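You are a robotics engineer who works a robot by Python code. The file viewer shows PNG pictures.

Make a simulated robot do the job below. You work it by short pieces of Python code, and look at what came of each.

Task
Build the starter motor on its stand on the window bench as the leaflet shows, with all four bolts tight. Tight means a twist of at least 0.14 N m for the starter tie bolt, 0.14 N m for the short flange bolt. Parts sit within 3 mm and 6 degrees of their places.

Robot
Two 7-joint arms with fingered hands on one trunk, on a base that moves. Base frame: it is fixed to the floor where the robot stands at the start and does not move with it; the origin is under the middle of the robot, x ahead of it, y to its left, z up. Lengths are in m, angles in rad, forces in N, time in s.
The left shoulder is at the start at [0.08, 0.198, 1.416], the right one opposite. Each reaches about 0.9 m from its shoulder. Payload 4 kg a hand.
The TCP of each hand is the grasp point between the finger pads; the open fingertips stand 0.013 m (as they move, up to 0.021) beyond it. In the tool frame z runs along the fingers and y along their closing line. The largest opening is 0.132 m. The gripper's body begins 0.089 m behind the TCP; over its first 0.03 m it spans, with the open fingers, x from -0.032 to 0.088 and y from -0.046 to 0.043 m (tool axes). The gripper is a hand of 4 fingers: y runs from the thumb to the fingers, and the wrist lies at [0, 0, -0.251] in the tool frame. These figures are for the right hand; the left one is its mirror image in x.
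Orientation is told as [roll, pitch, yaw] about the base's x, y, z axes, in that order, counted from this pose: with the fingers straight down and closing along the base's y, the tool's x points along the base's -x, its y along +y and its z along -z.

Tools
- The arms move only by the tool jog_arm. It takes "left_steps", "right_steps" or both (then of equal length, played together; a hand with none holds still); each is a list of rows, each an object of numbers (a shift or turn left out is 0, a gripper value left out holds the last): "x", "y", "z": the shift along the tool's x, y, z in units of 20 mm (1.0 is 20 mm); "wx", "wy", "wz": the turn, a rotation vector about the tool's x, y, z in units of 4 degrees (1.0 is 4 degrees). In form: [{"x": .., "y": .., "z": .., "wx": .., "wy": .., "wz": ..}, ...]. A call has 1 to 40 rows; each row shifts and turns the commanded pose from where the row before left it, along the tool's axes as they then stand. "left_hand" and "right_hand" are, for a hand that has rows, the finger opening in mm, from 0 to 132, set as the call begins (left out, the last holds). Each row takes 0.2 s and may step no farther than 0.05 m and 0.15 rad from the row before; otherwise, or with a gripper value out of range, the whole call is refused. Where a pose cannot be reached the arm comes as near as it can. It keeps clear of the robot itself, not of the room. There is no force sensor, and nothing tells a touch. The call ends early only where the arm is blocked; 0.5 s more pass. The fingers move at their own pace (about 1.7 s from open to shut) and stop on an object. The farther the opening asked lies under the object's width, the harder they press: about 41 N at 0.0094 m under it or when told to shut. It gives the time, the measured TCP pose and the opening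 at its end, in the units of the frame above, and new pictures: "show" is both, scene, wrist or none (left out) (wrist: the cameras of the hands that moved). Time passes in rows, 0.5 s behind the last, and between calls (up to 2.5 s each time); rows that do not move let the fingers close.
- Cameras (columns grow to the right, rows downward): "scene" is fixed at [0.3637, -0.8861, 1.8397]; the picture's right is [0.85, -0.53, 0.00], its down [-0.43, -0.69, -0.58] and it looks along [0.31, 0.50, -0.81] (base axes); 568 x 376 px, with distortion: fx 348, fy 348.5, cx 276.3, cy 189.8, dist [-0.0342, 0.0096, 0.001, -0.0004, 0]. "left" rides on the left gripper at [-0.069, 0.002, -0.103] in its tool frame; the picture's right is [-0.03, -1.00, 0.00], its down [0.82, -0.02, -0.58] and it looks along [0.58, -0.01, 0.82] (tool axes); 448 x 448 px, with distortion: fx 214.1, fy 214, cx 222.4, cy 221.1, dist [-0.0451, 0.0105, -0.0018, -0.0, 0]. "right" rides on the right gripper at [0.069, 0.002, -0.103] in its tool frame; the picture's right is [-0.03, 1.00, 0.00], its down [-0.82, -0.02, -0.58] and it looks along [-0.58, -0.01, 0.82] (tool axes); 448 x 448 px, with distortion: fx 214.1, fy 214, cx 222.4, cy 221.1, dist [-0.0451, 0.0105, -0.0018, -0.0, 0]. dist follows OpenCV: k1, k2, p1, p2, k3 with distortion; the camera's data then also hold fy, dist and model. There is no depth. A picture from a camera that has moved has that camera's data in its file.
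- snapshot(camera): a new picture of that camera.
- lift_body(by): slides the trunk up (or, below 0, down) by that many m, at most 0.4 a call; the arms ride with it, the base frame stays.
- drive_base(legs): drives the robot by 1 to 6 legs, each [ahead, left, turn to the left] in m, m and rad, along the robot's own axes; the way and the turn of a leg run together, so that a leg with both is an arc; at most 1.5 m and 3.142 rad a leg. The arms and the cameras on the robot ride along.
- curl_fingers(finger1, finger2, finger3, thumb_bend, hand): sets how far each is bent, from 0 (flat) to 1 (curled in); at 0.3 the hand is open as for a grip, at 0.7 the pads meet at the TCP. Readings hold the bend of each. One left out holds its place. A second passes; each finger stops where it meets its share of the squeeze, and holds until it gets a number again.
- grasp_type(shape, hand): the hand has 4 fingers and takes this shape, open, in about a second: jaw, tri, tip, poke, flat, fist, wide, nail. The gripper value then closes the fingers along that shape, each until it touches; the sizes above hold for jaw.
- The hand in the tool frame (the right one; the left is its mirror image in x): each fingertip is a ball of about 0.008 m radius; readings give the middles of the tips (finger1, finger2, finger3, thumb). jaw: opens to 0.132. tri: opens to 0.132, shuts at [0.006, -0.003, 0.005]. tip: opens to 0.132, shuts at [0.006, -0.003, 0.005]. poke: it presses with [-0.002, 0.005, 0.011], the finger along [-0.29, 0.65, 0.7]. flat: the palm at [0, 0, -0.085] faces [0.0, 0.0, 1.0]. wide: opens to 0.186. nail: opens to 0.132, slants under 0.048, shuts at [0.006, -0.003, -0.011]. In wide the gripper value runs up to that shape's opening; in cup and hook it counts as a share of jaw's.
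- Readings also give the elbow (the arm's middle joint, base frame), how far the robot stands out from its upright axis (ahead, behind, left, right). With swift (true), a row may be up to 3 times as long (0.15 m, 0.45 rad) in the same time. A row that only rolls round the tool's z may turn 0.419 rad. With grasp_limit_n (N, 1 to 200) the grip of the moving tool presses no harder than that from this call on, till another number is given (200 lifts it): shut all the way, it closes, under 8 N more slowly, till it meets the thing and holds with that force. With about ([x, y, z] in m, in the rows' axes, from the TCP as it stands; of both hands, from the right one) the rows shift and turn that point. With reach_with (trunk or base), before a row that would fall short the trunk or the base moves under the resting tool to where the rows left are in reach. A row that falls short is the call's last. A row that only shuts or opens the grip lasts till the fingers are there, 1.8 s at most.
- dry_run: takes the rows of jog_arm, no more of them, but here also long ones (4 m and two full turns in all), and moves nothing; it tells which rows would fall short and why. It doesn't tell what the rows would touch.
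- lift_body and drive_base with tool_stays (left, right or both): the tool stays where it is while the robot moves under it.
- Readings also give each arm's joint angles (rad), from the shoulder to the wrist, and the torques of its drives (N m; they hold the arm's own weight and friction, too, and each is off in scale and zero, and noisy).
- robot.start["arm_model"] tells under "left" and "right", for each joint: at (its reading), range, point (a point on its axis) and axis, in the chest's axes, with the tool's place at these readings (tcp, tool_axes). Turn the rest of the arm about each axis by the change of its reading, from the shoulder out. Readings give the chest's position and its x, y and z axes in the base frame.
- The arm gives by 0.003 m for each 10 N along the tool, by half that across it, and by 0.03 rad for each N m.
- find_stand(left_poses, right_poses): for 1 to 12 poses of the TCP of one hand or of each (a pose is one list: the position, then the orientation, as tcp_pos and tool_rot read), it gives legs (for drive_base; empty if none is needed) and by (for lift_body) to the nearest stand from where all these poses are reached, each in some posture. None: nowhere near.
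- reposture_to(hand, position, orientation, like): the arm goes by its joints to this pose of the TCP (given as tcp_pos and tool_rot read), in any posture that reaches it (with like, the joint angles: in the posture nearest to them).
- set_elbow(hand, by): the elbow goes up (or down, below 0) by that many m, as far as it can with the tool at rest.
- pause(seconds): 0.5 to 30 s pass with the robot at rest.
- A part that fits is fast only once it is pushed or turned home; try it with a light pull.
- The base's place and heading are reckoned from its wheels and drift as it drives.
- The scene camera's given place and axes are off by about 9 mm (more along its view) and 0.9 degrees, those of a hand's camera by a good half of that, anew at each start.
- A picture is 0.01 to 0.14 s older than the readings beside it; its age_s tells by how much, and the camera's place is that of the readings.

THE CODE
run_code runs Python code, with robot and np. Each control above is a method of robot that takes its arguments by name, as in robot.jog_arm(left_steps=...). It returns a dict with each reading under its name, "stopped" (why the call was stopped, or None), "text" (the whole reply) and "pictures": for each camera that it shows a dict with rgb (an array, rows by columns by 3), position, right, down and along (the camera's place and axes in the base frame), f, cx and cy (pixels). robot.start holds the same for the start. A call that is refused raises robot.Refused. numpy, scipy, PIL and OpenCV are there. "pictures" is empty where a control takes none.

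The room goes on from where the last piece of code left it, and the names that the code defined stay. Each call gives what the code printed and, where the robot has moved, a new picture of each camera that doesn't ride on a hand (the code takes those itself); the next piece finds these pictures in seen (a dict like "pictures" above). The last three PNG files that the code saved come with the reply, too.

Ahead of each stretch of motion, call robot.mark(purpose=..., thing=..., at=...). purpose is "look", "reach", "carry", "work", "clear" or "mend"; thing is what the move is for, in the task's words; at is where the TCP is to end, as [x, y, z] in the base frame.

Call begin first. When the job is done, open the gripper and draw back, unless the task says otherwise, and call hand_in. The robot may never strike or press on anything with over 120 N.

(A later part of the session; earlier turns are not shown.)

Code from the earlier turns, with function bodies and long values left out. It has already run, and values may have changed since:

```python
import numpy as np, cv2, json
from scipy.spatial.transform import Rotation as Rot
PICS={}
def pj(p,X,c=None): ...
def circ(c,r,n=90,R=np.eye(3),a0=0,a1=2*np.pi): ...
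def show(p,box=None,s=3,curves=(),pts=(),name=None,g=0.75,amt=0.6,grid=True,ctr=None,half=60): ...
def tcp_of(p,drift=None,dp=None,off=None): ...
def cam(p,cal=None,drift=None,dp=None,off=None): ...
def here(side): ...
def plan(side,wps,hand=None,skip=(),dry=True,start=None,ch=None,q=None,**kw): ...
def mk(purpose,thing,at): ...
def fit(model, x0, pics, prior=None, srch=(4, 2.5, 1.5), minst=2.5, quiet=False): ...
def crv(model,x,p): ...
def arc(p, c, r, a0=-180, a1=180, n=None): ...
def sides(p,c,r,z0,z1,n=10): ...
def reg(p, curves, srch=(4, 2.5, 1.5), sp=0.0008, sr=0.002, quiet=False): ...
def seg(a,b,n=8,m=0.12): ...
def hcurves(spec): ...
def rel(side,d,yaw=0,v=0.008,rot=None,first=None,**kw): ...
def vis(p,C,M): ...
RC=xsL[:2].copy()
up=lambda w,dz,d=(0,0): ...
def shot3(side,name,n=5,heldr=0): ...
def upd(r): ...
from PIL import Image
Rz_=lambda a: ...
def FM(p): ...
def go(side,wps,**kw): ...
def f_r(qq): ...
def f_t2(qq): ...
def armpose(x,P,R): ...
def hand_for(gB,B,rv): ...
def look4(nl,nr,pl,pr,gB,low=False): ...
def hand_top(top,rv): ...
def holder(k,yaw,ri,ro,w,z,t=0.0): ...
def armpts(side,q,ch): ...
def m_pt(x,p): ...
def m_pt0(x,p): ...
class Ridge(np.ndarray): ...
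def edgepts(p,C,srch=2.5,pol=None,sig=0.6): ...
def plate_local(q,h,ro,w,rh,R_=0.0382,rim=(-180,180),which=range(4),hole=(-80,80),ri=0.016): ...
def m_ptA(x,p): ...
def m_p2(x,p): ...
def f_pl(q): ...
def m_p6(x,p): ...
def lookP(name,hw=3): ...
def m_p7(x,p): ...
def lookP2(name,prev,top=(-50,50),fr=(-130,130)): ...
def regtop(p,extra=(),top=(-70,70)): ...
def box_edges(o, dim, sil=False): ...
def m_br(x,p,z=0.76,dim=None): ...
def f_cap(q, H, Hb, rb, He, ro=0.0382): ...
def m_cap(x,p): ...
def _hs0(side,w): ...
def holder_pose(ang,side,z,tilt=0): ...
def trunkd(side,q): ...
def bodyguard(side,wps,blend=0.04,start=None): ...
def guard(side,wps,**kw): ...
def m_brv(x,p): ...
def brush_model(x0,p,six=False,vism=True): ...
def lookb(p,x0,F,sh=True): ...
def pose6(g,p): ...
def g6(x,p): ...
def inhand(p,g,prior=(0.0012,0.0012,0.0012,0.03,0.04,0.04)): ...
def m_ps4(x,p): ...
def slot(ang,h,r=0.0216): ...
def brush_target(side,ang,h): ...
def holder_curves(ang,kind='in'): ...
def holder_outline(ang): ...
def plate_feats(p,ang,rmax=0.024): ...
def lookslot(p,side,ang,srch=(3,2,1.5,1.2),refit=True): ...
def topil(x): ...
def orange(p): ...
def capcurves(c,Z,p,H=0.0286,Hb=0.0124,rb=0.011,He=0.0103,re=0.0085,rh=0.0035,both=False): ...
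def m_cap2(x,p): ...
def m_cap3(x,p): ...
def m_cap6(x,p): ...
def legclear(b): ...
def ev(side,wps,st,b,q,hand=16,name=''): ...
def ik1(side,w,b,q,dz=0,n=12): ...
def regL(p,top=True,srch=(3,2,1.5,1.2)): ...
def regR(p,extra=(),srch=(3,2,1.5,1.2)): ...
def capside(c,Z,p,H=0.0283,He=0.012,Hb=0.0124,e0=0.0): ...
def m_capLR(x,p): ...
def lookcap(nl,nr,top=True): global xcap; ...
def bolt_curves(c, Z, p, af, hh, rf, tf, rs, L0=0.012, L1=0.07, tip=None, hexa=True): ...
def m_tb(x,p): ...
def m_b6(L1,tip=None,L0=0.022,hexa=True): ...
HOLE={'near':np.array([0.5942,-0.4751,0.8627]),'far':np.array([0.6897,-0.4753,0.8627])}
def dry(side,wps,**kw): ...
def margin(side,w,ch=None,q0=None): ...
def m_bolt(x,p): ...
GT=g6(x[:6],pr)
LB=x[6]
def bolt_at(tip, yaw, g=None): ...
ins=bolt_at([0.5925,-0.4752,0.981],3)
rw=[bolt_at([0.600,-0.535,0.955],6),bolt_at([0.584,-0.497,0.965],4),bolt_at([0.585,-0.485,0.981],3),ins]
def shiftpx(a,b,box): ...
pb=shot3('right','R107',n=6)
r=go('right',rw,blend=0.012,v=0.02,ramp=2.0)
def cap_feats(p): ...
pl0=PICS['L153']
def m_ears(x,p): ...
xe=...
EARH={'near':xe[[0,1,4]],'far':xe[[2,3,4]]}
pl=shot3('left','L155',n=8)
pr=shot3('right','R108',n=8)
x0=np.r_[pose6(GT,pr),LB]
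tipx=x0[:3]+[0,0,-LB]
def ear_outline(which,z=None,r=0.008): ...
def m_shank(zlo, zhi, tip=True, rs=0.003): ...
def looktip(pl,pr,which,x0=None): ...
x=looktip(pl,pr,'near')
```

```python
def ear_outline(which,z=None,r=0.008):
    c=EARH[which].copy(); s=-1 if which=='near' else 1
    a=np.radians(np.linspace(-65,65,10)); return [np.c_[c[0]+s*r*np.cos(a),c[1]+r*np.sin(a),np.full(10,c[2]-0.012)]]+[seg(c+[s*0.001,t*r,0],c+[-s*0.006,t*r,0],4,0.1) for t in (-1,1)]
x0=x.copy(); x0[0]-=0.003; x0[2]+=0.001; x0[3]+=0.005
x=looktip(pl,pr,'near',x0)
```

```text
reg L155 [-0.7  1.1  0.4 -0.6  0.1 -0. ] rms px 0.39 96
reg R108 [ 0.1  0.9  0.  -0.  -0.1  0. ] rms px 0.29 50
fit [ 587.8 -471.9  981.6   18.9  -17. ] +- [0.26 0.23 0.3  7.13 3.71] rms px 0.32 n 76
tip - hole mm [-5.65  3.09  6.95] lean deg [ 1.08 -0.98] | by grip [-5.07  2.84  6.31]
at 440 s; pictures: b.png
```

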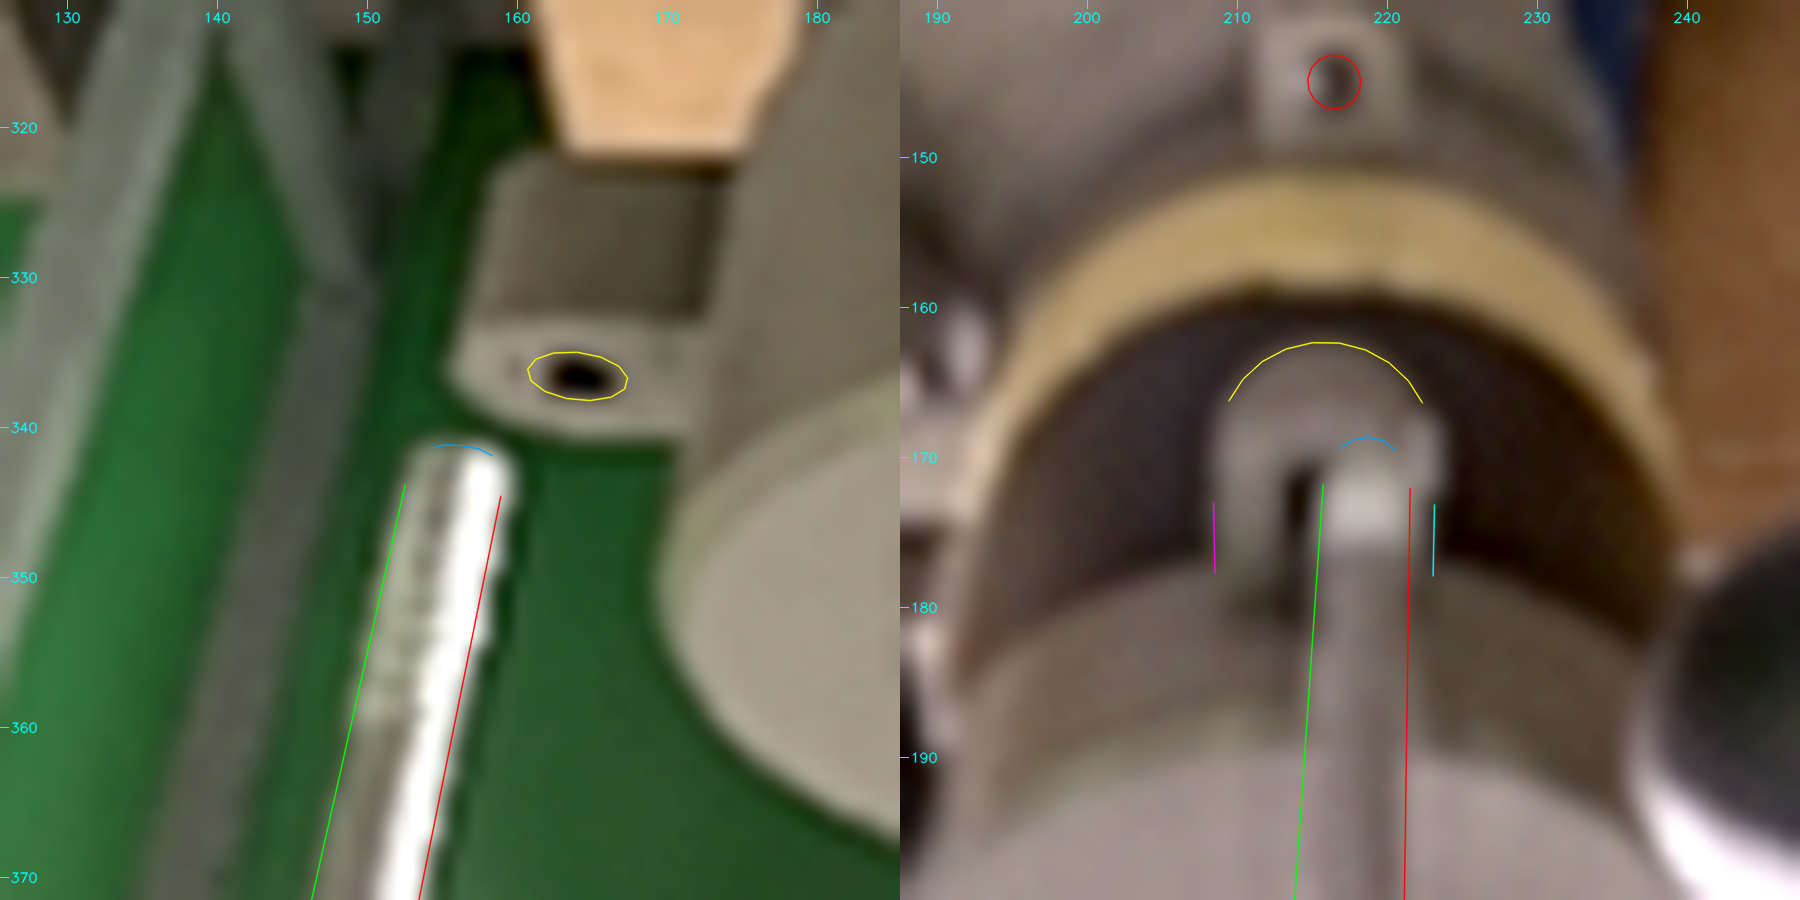

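```python
def set_GT(x,pr):
    ax=np.array([x[3],x[4],1.]); ax/=np.linalg.norm(ax); P,R=tcp_of(pr); Z=Rot.from_rotvec(np.cross([0,0,1],ax)).as_matrix()
    yaw=pose6(GT,pr)[3]; return (R.T@(x[:3]+LB*ax-P),R.T@Z@Rz_(yaw))
GT=set_GT(x,pr); print((GT[0]*1000).round(2))
r=rel('right',[0.0032,-0.0005,-0.0035],rot=[-0.015,-0.017,0],v=0.004)
```

```text
[-18.85  -0.57 -13.89]
right 3 rows; at [ 0.5748 -0.4768  1.0947] err mm [ 0.2 -1.9 -0.1] deg [-0.1  -0.12  0.06] grip 0.0247 q [-0.578, -0.435, 1.515, 0.988, 1.817, 2.864, 1.269] t 441.0
at 441 s; pictures: scene
```

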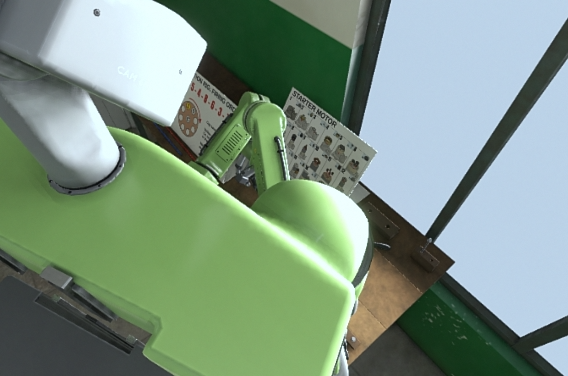

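```python
pl=shot3('left','L156',n=8); pr=shot3('right','R109',n=8); pl['dp']=PICS['L155']['dp'].copy(); pr['dp']=PICS['R108']['dp'].copy()
print(shiftpx(PICS['R108'],pr,(204,256,229,278)))
x=looktip(pl,pr,'near')
```

```text
[-0.35  0.13]
reg L156 [-0.6  1.2  0.4 -0.6  0.1 -0. ] rms px 0.39 96
reg R109 [-0.7  1.5  0.  -0.  -0.1  0.1] rms px 0.19 48
fit [ 592.9 -472.8  977.7   -0.7  -16.4] +- [0.23 0.22 0.34 6.37 3.55] rms px 0.34 n 81
tip - hole mm [-0.59  2.2   3.09] lean deg [-0.04 -0.94] | by grip [-0.53  0.34  3.62]
at 441 s; pictures: b.png
```

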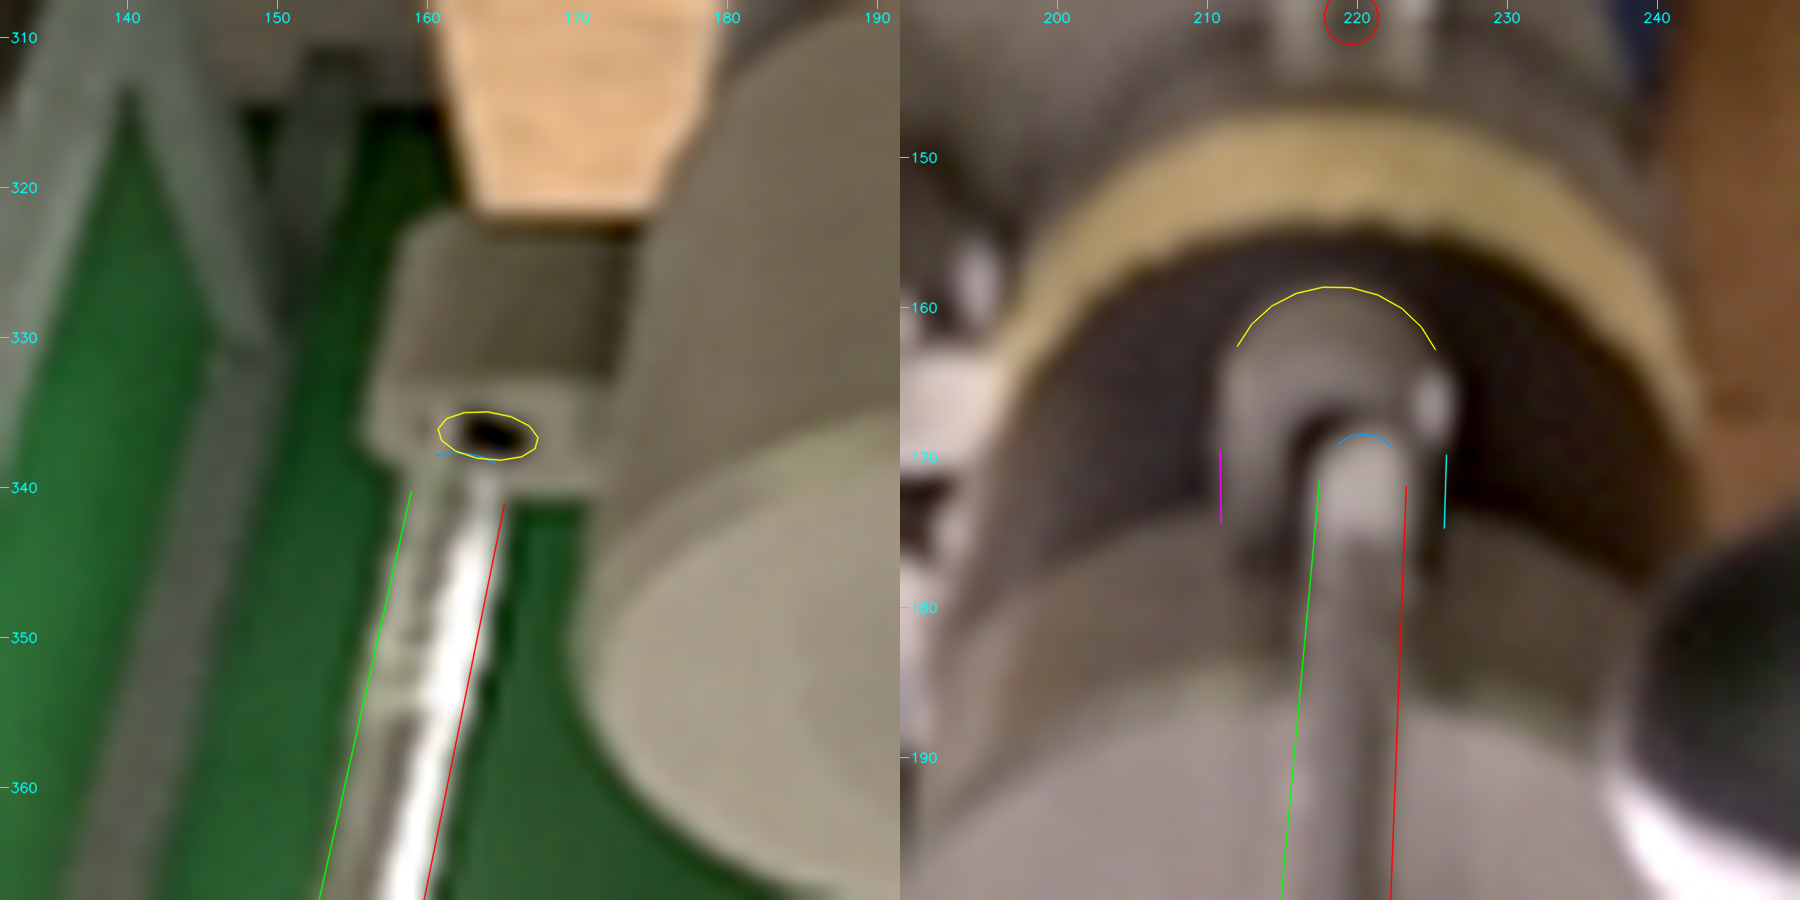

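```python
GT=set_GT(x,pr)
r=rel('right',[0.0005,-0.0020,-0.0012],v=0.003)
```

```text
right 3 rows; at [ 0.5748 -0.4784  1.0941] err mm [-0.1 -1.2  0.6] deg [ 0.05  0.   -0.01] grip 0.0247 q [-0.574, -0.44, 1.513, 0.995, 1.819, 2.862, 1.267] t 441.7
at 442 s; pictures: scene
```

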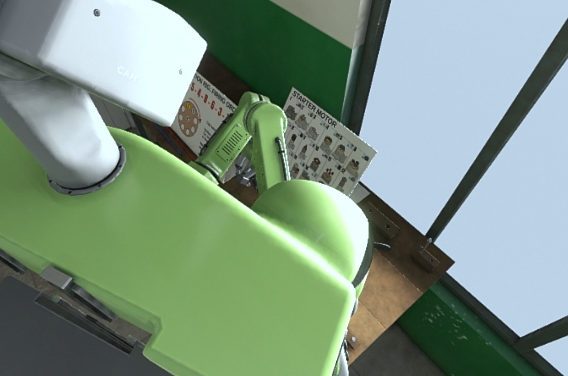

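```python
pl=shot3('left','L157',n=8); pr=shot3('right','R110',n=8); pl['dp']=PICS['L156']['dp'].copy(); pr['dp']=PICS['R109']['dp'].copy()
print(shiftpx(PICS['R109'],pr,(204,256,229,278)))
x=looktip(pl,pr,'near')
```

```text
[0.42 0.  ]
reg L157 [-0.6  1.5  0.5 -0.5  0.1 -0. ] rms px 0.4 96
reg R110 [-0.1  1.8  0.1  0.1 -0.1  0. ] rms px 0.18 49
fit [ 593.4 -476.1  976.6    0.3   -0.8] +- [0.24 0.22 0.38 6.43 3.24] rms px 0.32 n 83
tip - hole mm [-0.04 -1.14  2.02] lean deg [ 0.02 -0.05] | by grip [-0.01  0.88  2.5 ]
at 442 s; pictures: b.png
```

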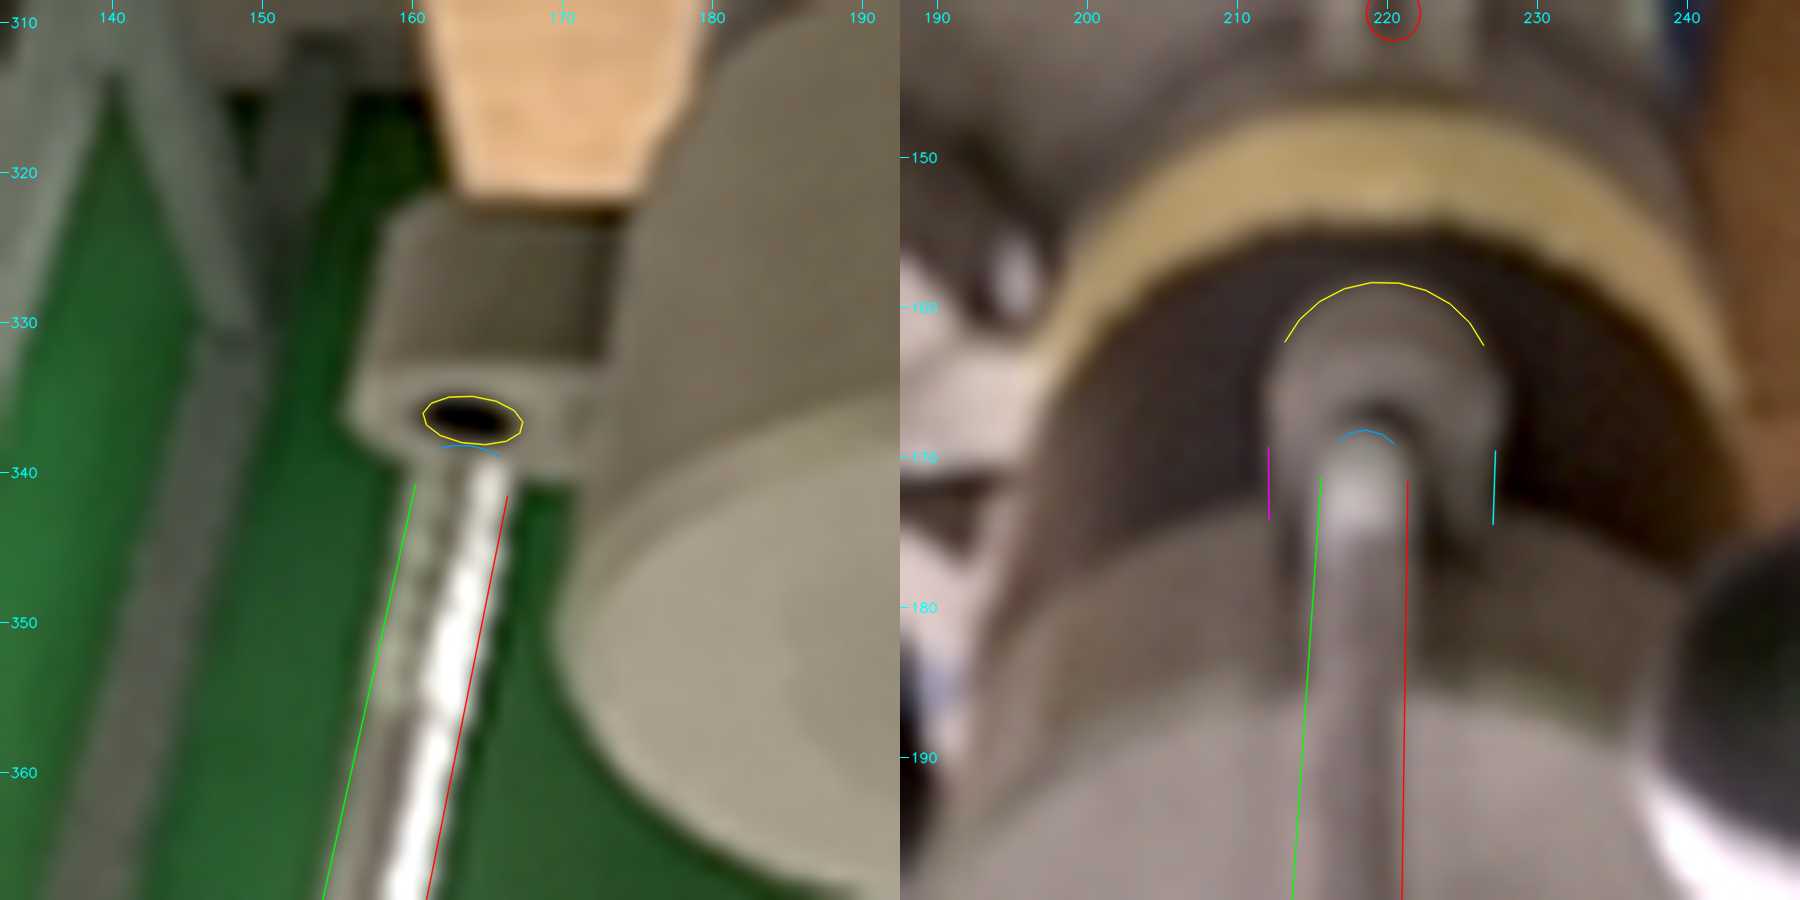

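```python
GT=set_GT(x,pr)
r=rel('right',[0.0,0.0004,-0.007],v=0.002)
```

```text
right 6 rows; at [ 0.5749 -0.4778  1.0878] err mm [-0.1 -1.5  0.7] deg [-0.04  0.03  0.04] grip 0.0247 q [-0.574, -0.433, 1.473, 1.025, 1.833, 2.848, 1.279] t 443.0
at 443 s; pictures: scene
```

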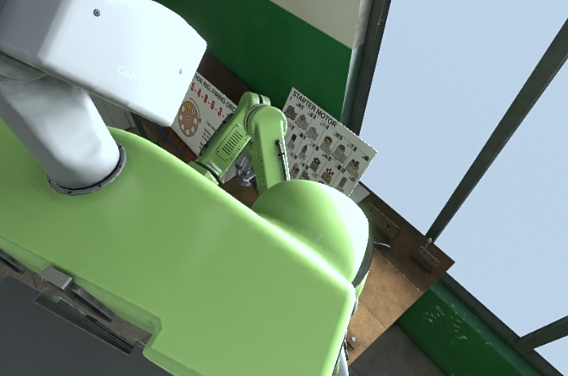

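```python
pl=shot3('left','L158',n=8); pr=shot3('right','R111',n=8); pl['dp']=PICS['L157']['dp'].copy(); pr['dp']=PICS['R110']['dp'].copy()
print(shiftpx(PICS['R110'],pr,(204,256,229,278)))
Image.fromarray(np.hstack([show(pl,ctr=EARH['near'],half=30,s=15),show(pr,box=(165,155,277,277),s=7)[:854].repeat(1,0) if False else np.pad(show(pr,box=(165,155,277,280),s=7),((0,25),(0,0),(0,0)))])).save('b.png')
```

```text
[-0.37 -0.04]
at 443 s; pictures: b.png
```

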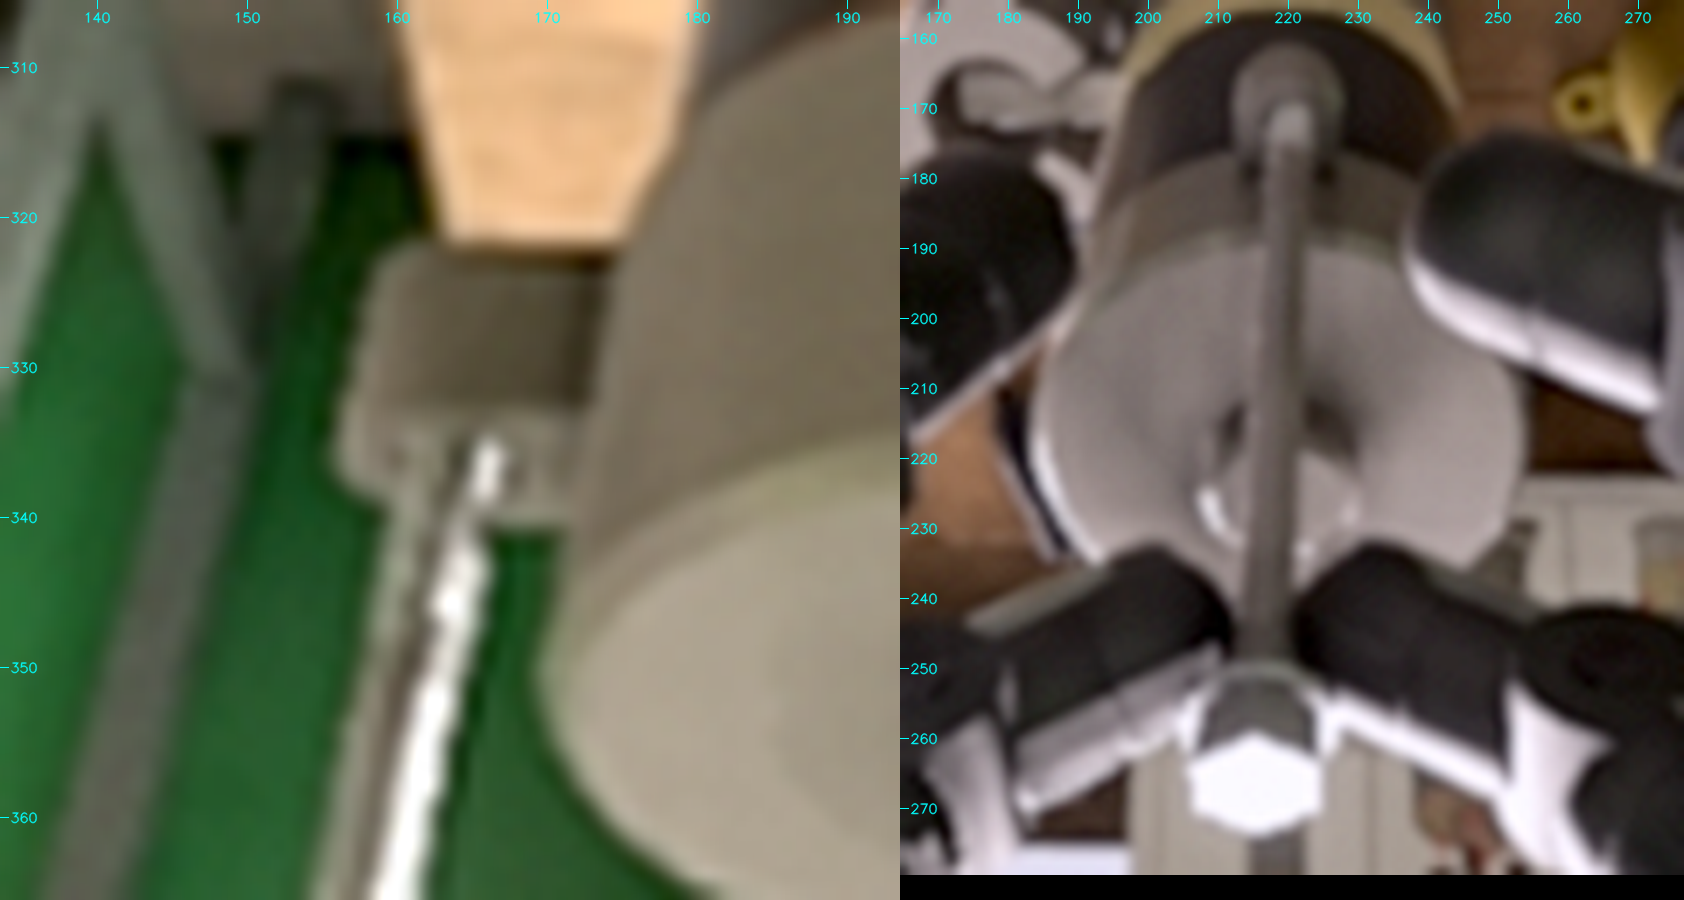

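```python
print(PICS['R111']['name']); 
plan('right',[up(here('right'),-0.10)],hand=22)
r=rel('right',[0.0,0.0006,-0.085],v=0.012); print(r['right_fingertips'])
```

```text
R111
right 5 rows; every row is in reach | close: {('hand', 'motor'): (0.004, 9), ('hand', 'ear1'): (0.005, 9)} of 10 | ik 0.0002 [-0.57 -0.28  0.93  1.31  2.11  2.54  1.55]
right 10 rows; at [ 0.5763 -0.4786  1.0019] err mm [ 1.3 -3.2 -1. ] deg [ 0.03 -0.01 -0.06] grip 0.0247 q [-0.572, -0.384, 1.155, 1.155, 2.15, 2.478, 1.597] t 445.4
[[0.0179, 0.0199, 0.0054], [-0.0184, 0.0089, 0.003], [-0.018, -0.0099, 0.0029], [0.0182, -0.0205, 0.0051]]
at 445 s; pictures: scene
```

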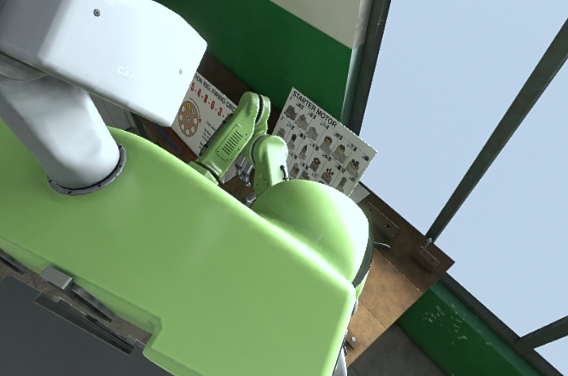

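```python
def lookdeep(nl,nr,which,ref=None,x0=None):
    pl=shot3('left',nl,n=8); pr=shot3('right',nr,n=8); pl['dp']=PICS['L157']['dp'].copy(); pr['dp']=(PICS[ref]['dp'].copy() if ref else np.zeros(6))
    cl=regL(pl,top=False); cr=hcurves(['s-' if which=='near' else 's+'])+hole_ear(which)+[arc(pr,[*RC[:2],0.8914],0.0382,a,b) for a,b in ((-60,-22),(22,60))]
    cr=[vis(pr,c,FM(pr)) for c in cr]; reg(pr,cr,srch=(3,2,1.5,1.2),sp=np.array([0.002,0.002,0.0007]),sr=0.001)
    xb=pose6(GT,pr); ax=Rot.from_rotvec([xb[4],xb[5],0]).as_matrix()[:,2]; head=xb[:3]
    ax=(head-0.0168*ax)-(EARH[which]-[0,0,0.006]); ax=np.array([0,0,1.]) 
    x0=np.r_[EARH[which][:2],head[2]-LB,0,0] if x0 is None else x0; top=0.955-x0[2]
    m=m_shank({'left':[(0.002,top)],'right':[(0.002,top-0.025)]},0)
    x=fit(m,x0,[pl,pr],prior=[0.003,0.003,0.0015,0.03,0.03],srch=(3,2,1.5,1.2))
    at=x[:2]+x[3:5]*(0.8627-x[2]); ae=x[:2]+x[3:5]*(0.968-x[2])
    print('tip - hole mm',((x[:3]-HOLE[which])*1000).round(2),'aim',((at-HOLE[which][:2])*1000).round(2),'at ear',((ae-EARH[which][:2])*1000).round(2),'lean deg',np.degrees(x[3:5]).round(2),'| head by grip',((head-EARH[which])*1000).round(2))
    hh=hcurves(['e-' if which=='near' else 'e+'])
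    Image.fromarray(np.hstack([show(pl,ctr=x[:3]+[0,0,0.045],half=56,s=8,curves=crv(m,x,pl)+hh),show(pr,ctr=x[:3]+[0,0,0.08],half=64,s=7,curves=crv(m,x,pr)+hh+crv(lambda x,p:cr,0,pr))])).save('b.png'); return x,pl,pr
def hole_ear(which):
    c=HOLE[which]; s=-1 if which=='near' else 1; r=0.0075
    return [seg(c+[s*0.001,t*r,0],c+[-s*0.006,t*r,0],4,0.1) for t in (-1,1)]
x,pl,pr=lookdeep('L159','R112','near','R110'); print(shiftpx(PICS['R111'],pr,(204,256,229,278)))
```

```text
reg L159 [-0.5  1.4  0.5 -0.6  0.1 -0. ] rms px 0.4 96
reg R112 [-0.8  1.  -0.   0.   0.  -0. ] rms px 0.16 30
fit [ 592.8 -475.1  883.6   15.8   -3.7] +- [ 0.28  0.33  0.58  7.03 11.83] rms px 0.35 n 55
tip - hole mm [-1.4  -0.01 20.92] aim [-1.73  0.07] at ear [ 0.66 -0.43] lean deg [ 0.91 -0.21] | head by grip [ 0.74 -2.17 40.47]
[0.05 0.06]
at 445 s; pictures: b.png
```

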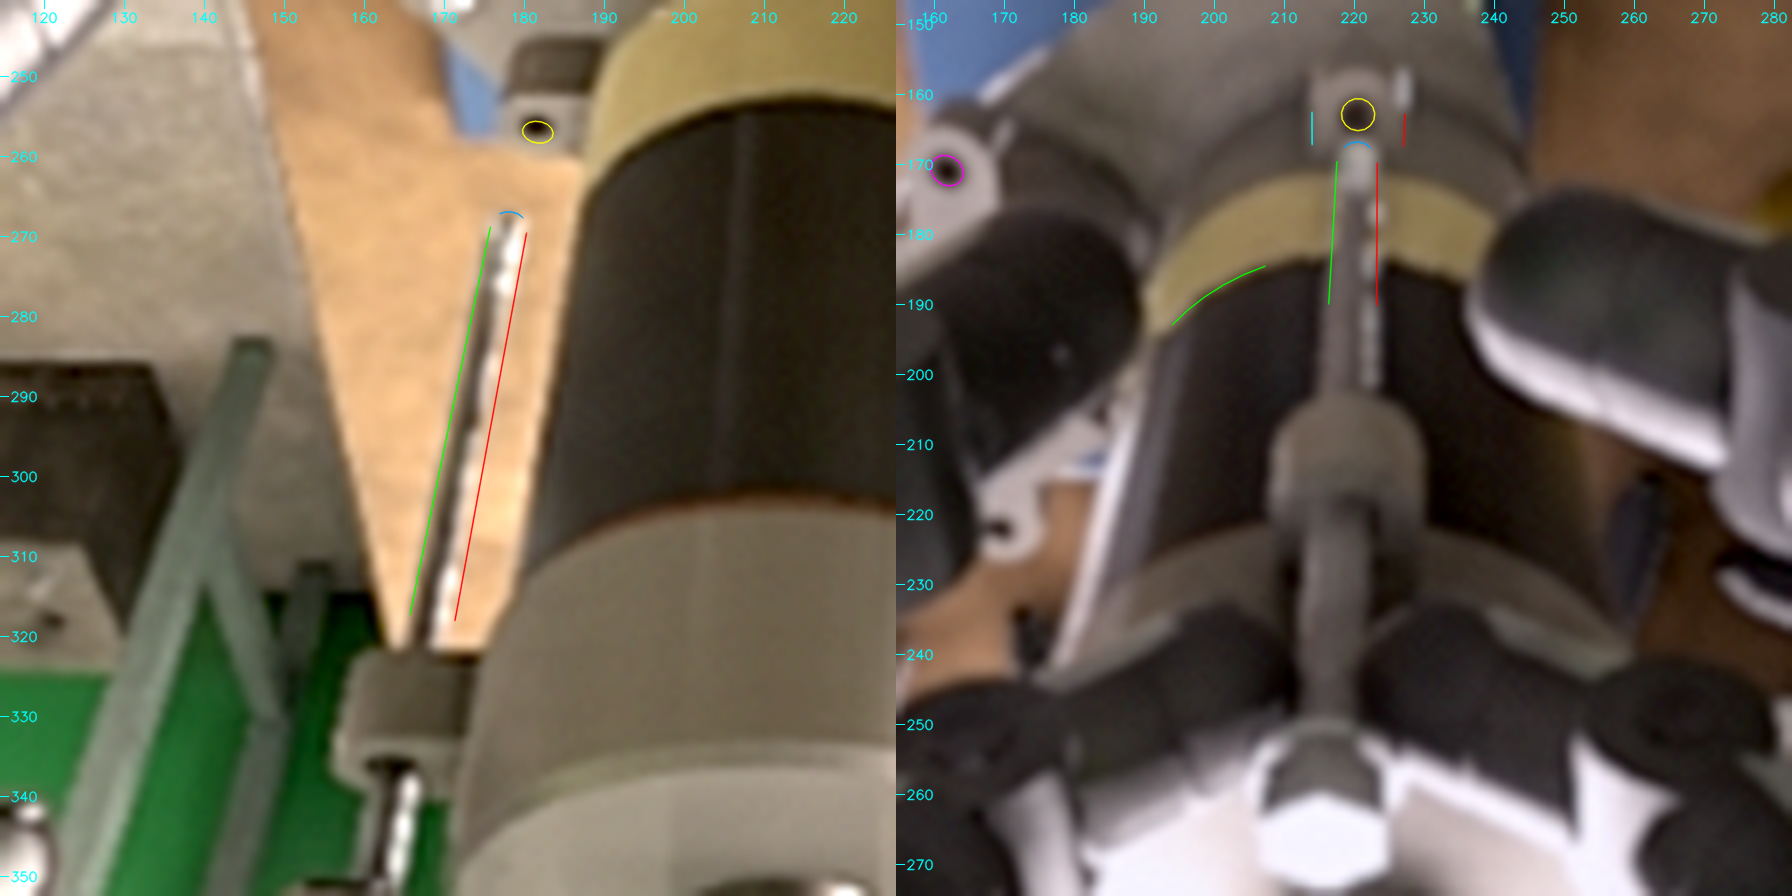

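```python
r=rel('right',[-0.0006,0.0003,-0.0135],rot=[-0.001,-0.0175,0],v=0.004); print(r['right_joint torques'])
```

```text
right 6 rows; at [ 0.5749 -0.4778  0.989 ] err mm [-0.1 -0.6  0.7] deg [-0.1  -0.34 -0.04] grip 0.0247 q [-0.588, -0.375, 1.098, 1.185, 2.173, 2.419, 1.649] t 446.9
[-0.73, 8.45, 11.16, 6.41, 0.01, -0.05, 0.07]
at 447 s; pictures: scene
```

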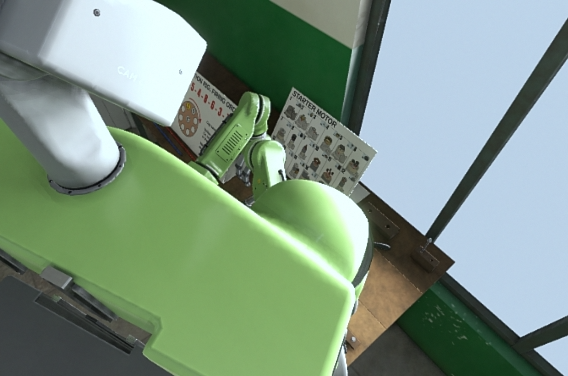

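```python
x,pl,pr=lookdeep('L160','R113','near','R112'); print(shiftpx(PICS['R112'],pr,(204,256,229,278)))
```

```text
reg L160 [-0.6  1.   0.3 -0.6  0.1 -0. ] rms px 0.38 96
reg R113 [-0.2  1.1 -0.   0.   0.  -0. ] rms px 0.21 26
fit [ 593.  -475.8  872.6   12.5    1.4] +- [0.27 0.27 0.61 5.91 8.01] rms px 0.33 n 63
tip - hole mm [-1.23 -0.71  9.86] aim [-1.36 -0.72] at ear [ 0.68 -0.69] lean deg [0.72 0.08] | head by grip [-0.39 -1.28 28.09]
[0.23 0.83]
at 447 s; pictures: b.png
```

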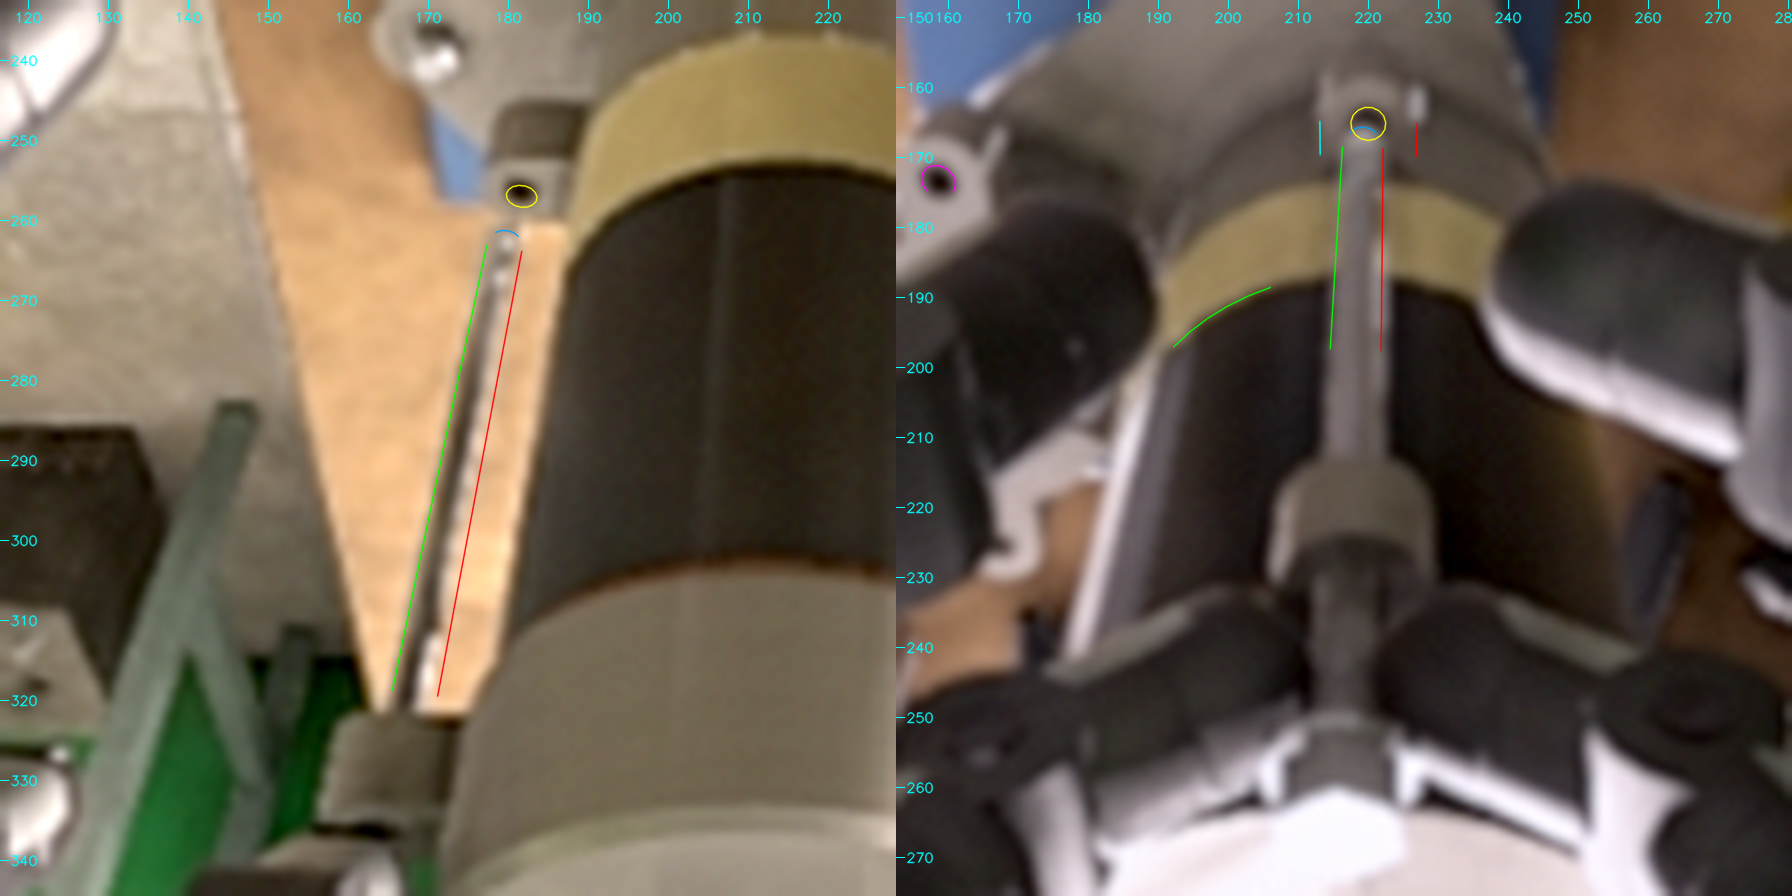

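```python
mk('clear','starter tie bolt',here('right')[0])
r=upd(robot.jog_arm(right_steps=[{'z':0.},{'z':0.}],right_hand=24.)); print(r['right_fingertips'],r['t'])
```

```text
[[0.0179, 0.0199, 0.0054], [-0.0176, 0.011, 0.0022], [-0.0182, -0.0119, 0.0035], [0.0178, -0.0214, 0.0051]] 447.7
at 448 s; pictures: scene
```

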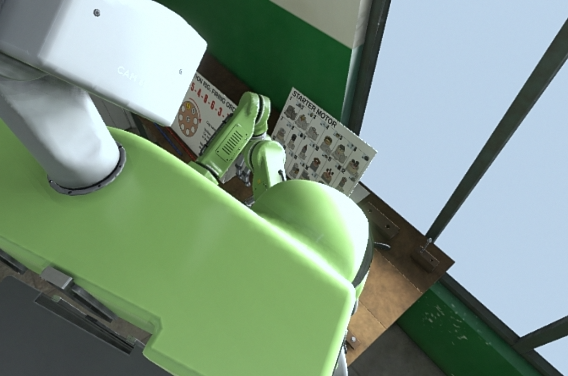

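```python
pl=shot3('left','L161',n=8); pr=shot3('right','R114',n=8); pl['dp']=PICS['L160']['dp'].copy(); pr['dp']=PICS['R113']['dp'].copy(); print(pr['tips'])
Image.fromarray(np.hstack([show(pl,box=(130,240,215,370),s=7),show(pr,box=(165,145,280,275),s=7)])).save('a.png')
hh=hcurves(['e-'])
Image.fromarray(np.hstack([show(pl,ctr=HOLE['near'],half=16,s=25,curves=hh),show(pr,ctr=HOLE['near'],half=16,s=25,curves=hh)])).save('b.png')
```

```text
[[ 0.0179  0.0199  0.0054]
 [-0.0176  0.011   0.0022]
 [-0.0182 -0.0119  0.0035]
 [ 0.0178 -0.0214  0.0051]]
at 448 s; pictures: a.png, b.png
```

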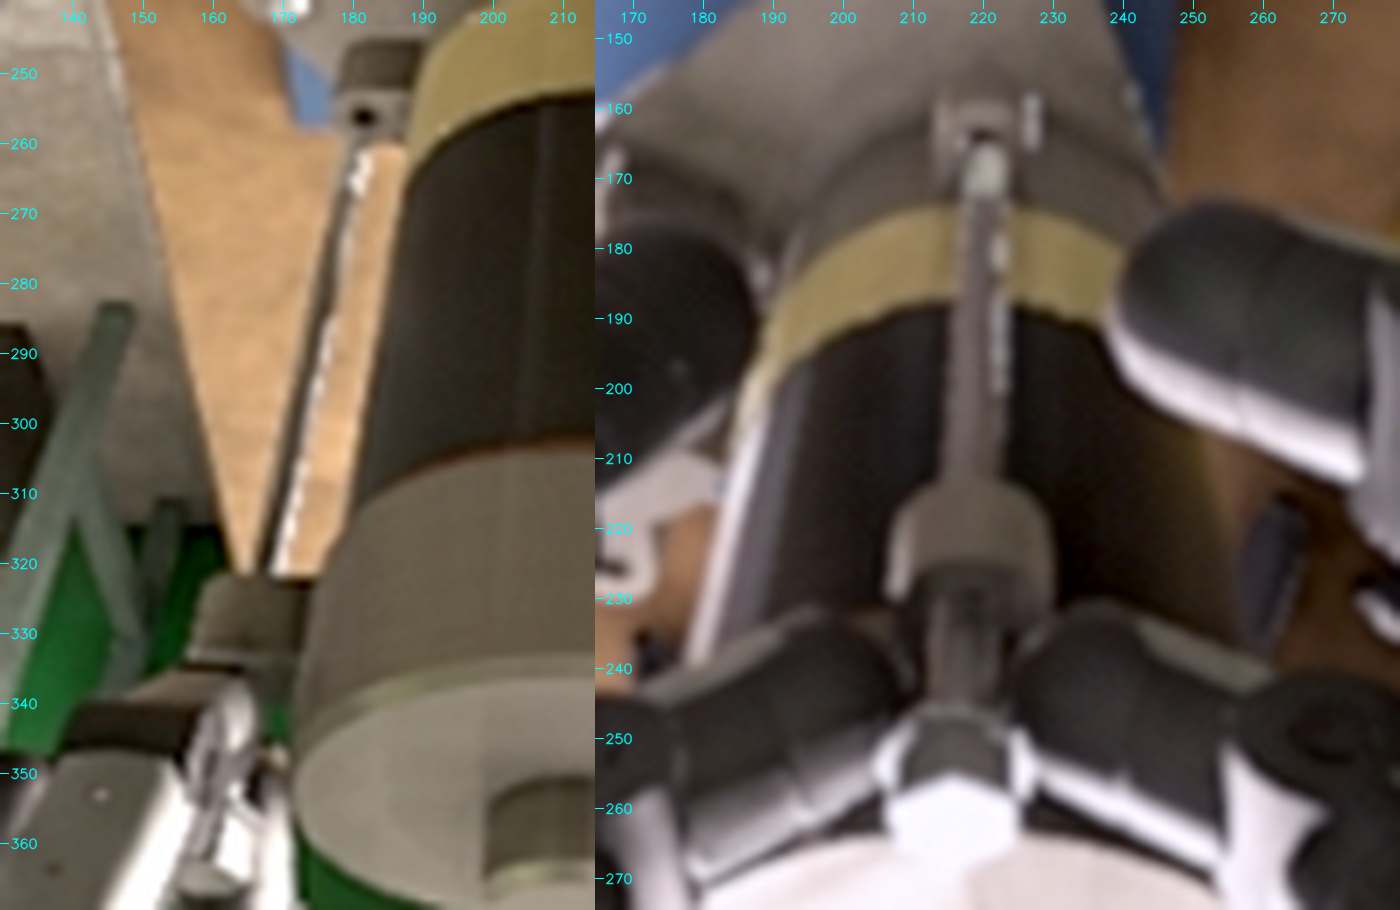

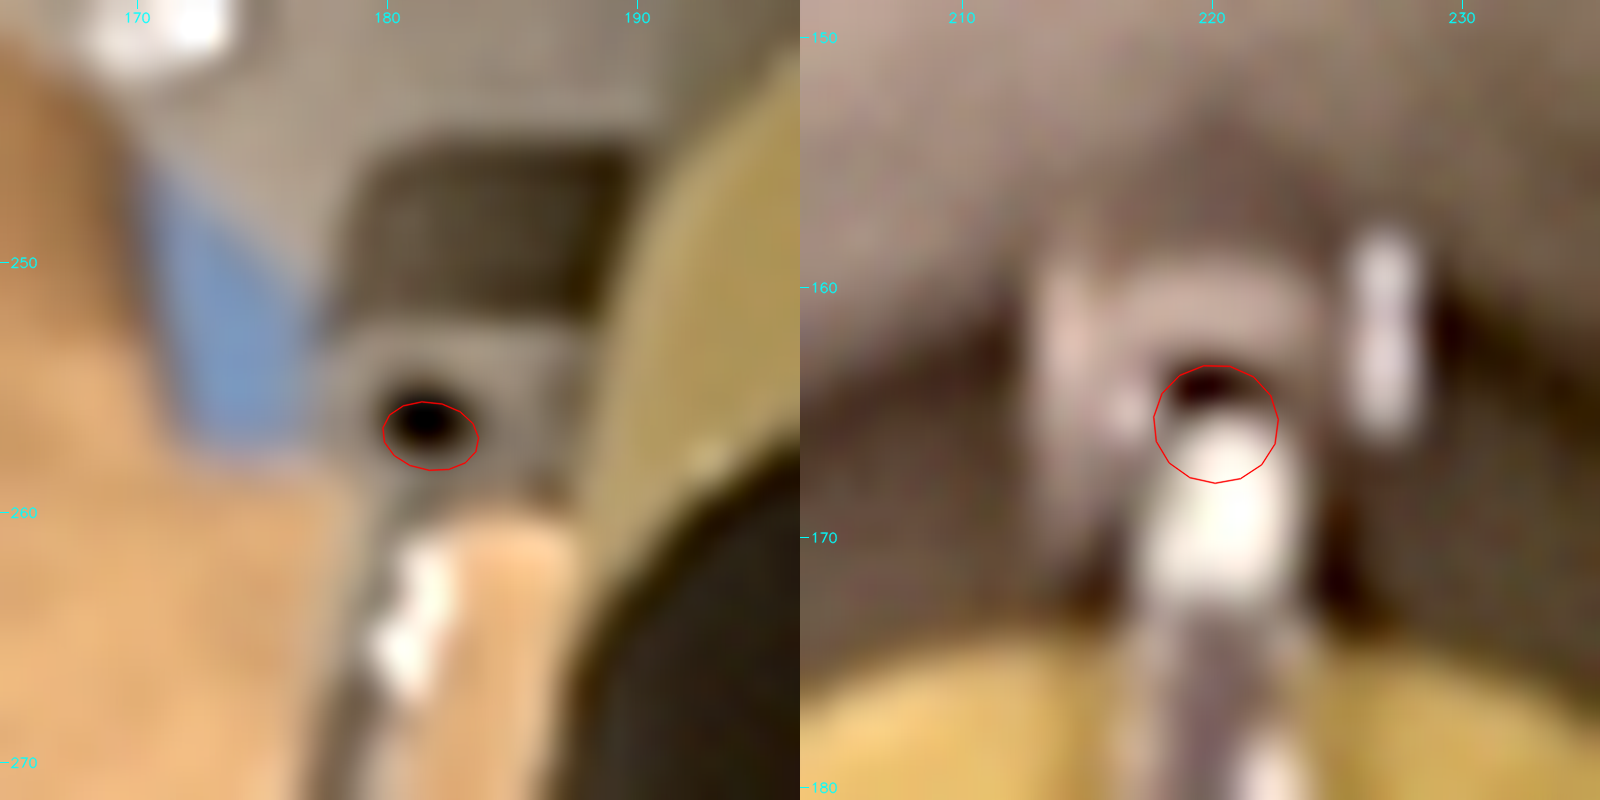

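```python
r=upd(robot.pause(seconds=0.6)); print(r['right_fingertips'],r['t'])
```

```text
[[0.018, 0.0186, 0.0042], [-0.0176, 0.011, 0.0022], [-0.0182, -0.0119, 0.0035], [0.0181, -0.0206, 0.0043]] 448.3
at 448 s; pictures: scene
```

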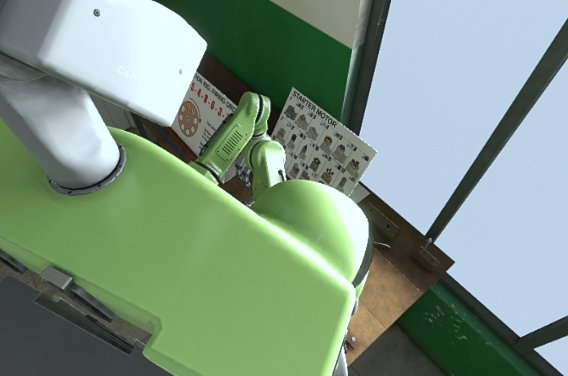

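```python
pl=shot3('left','L162',n=8); pr=shot3('right','R115',n=8); pl['dp']=PICS['L160']['dp'].copy(); pr['dp']=PICS['R113']['dp'].copy(); print(pr['tips'])
Image.fromarray(np.hstack([show(pl,box=(130,240,215,370),s=7),show(pr,box=(165,145,280,275),s=7)])).save('a.png')
hh=hcurves(['e-'])
Image.fromarray(np.hstack([show(pl,ctr=HOLE['near'],half=16,s=25,curves=hh),show(pr,ctr=HOLE['near'],half=16,s=25,curves=hh)])).save('b.png')
```

```text
[[ 0.018   0.0186  0.0042]
 [-0.0176  0.011   0.0022]
 [-0.0182 -0.0119  0.0035]
 [ 0.0181 -0.0206  0.0043]]
at 448 s; pictures: a.png, b.png
```

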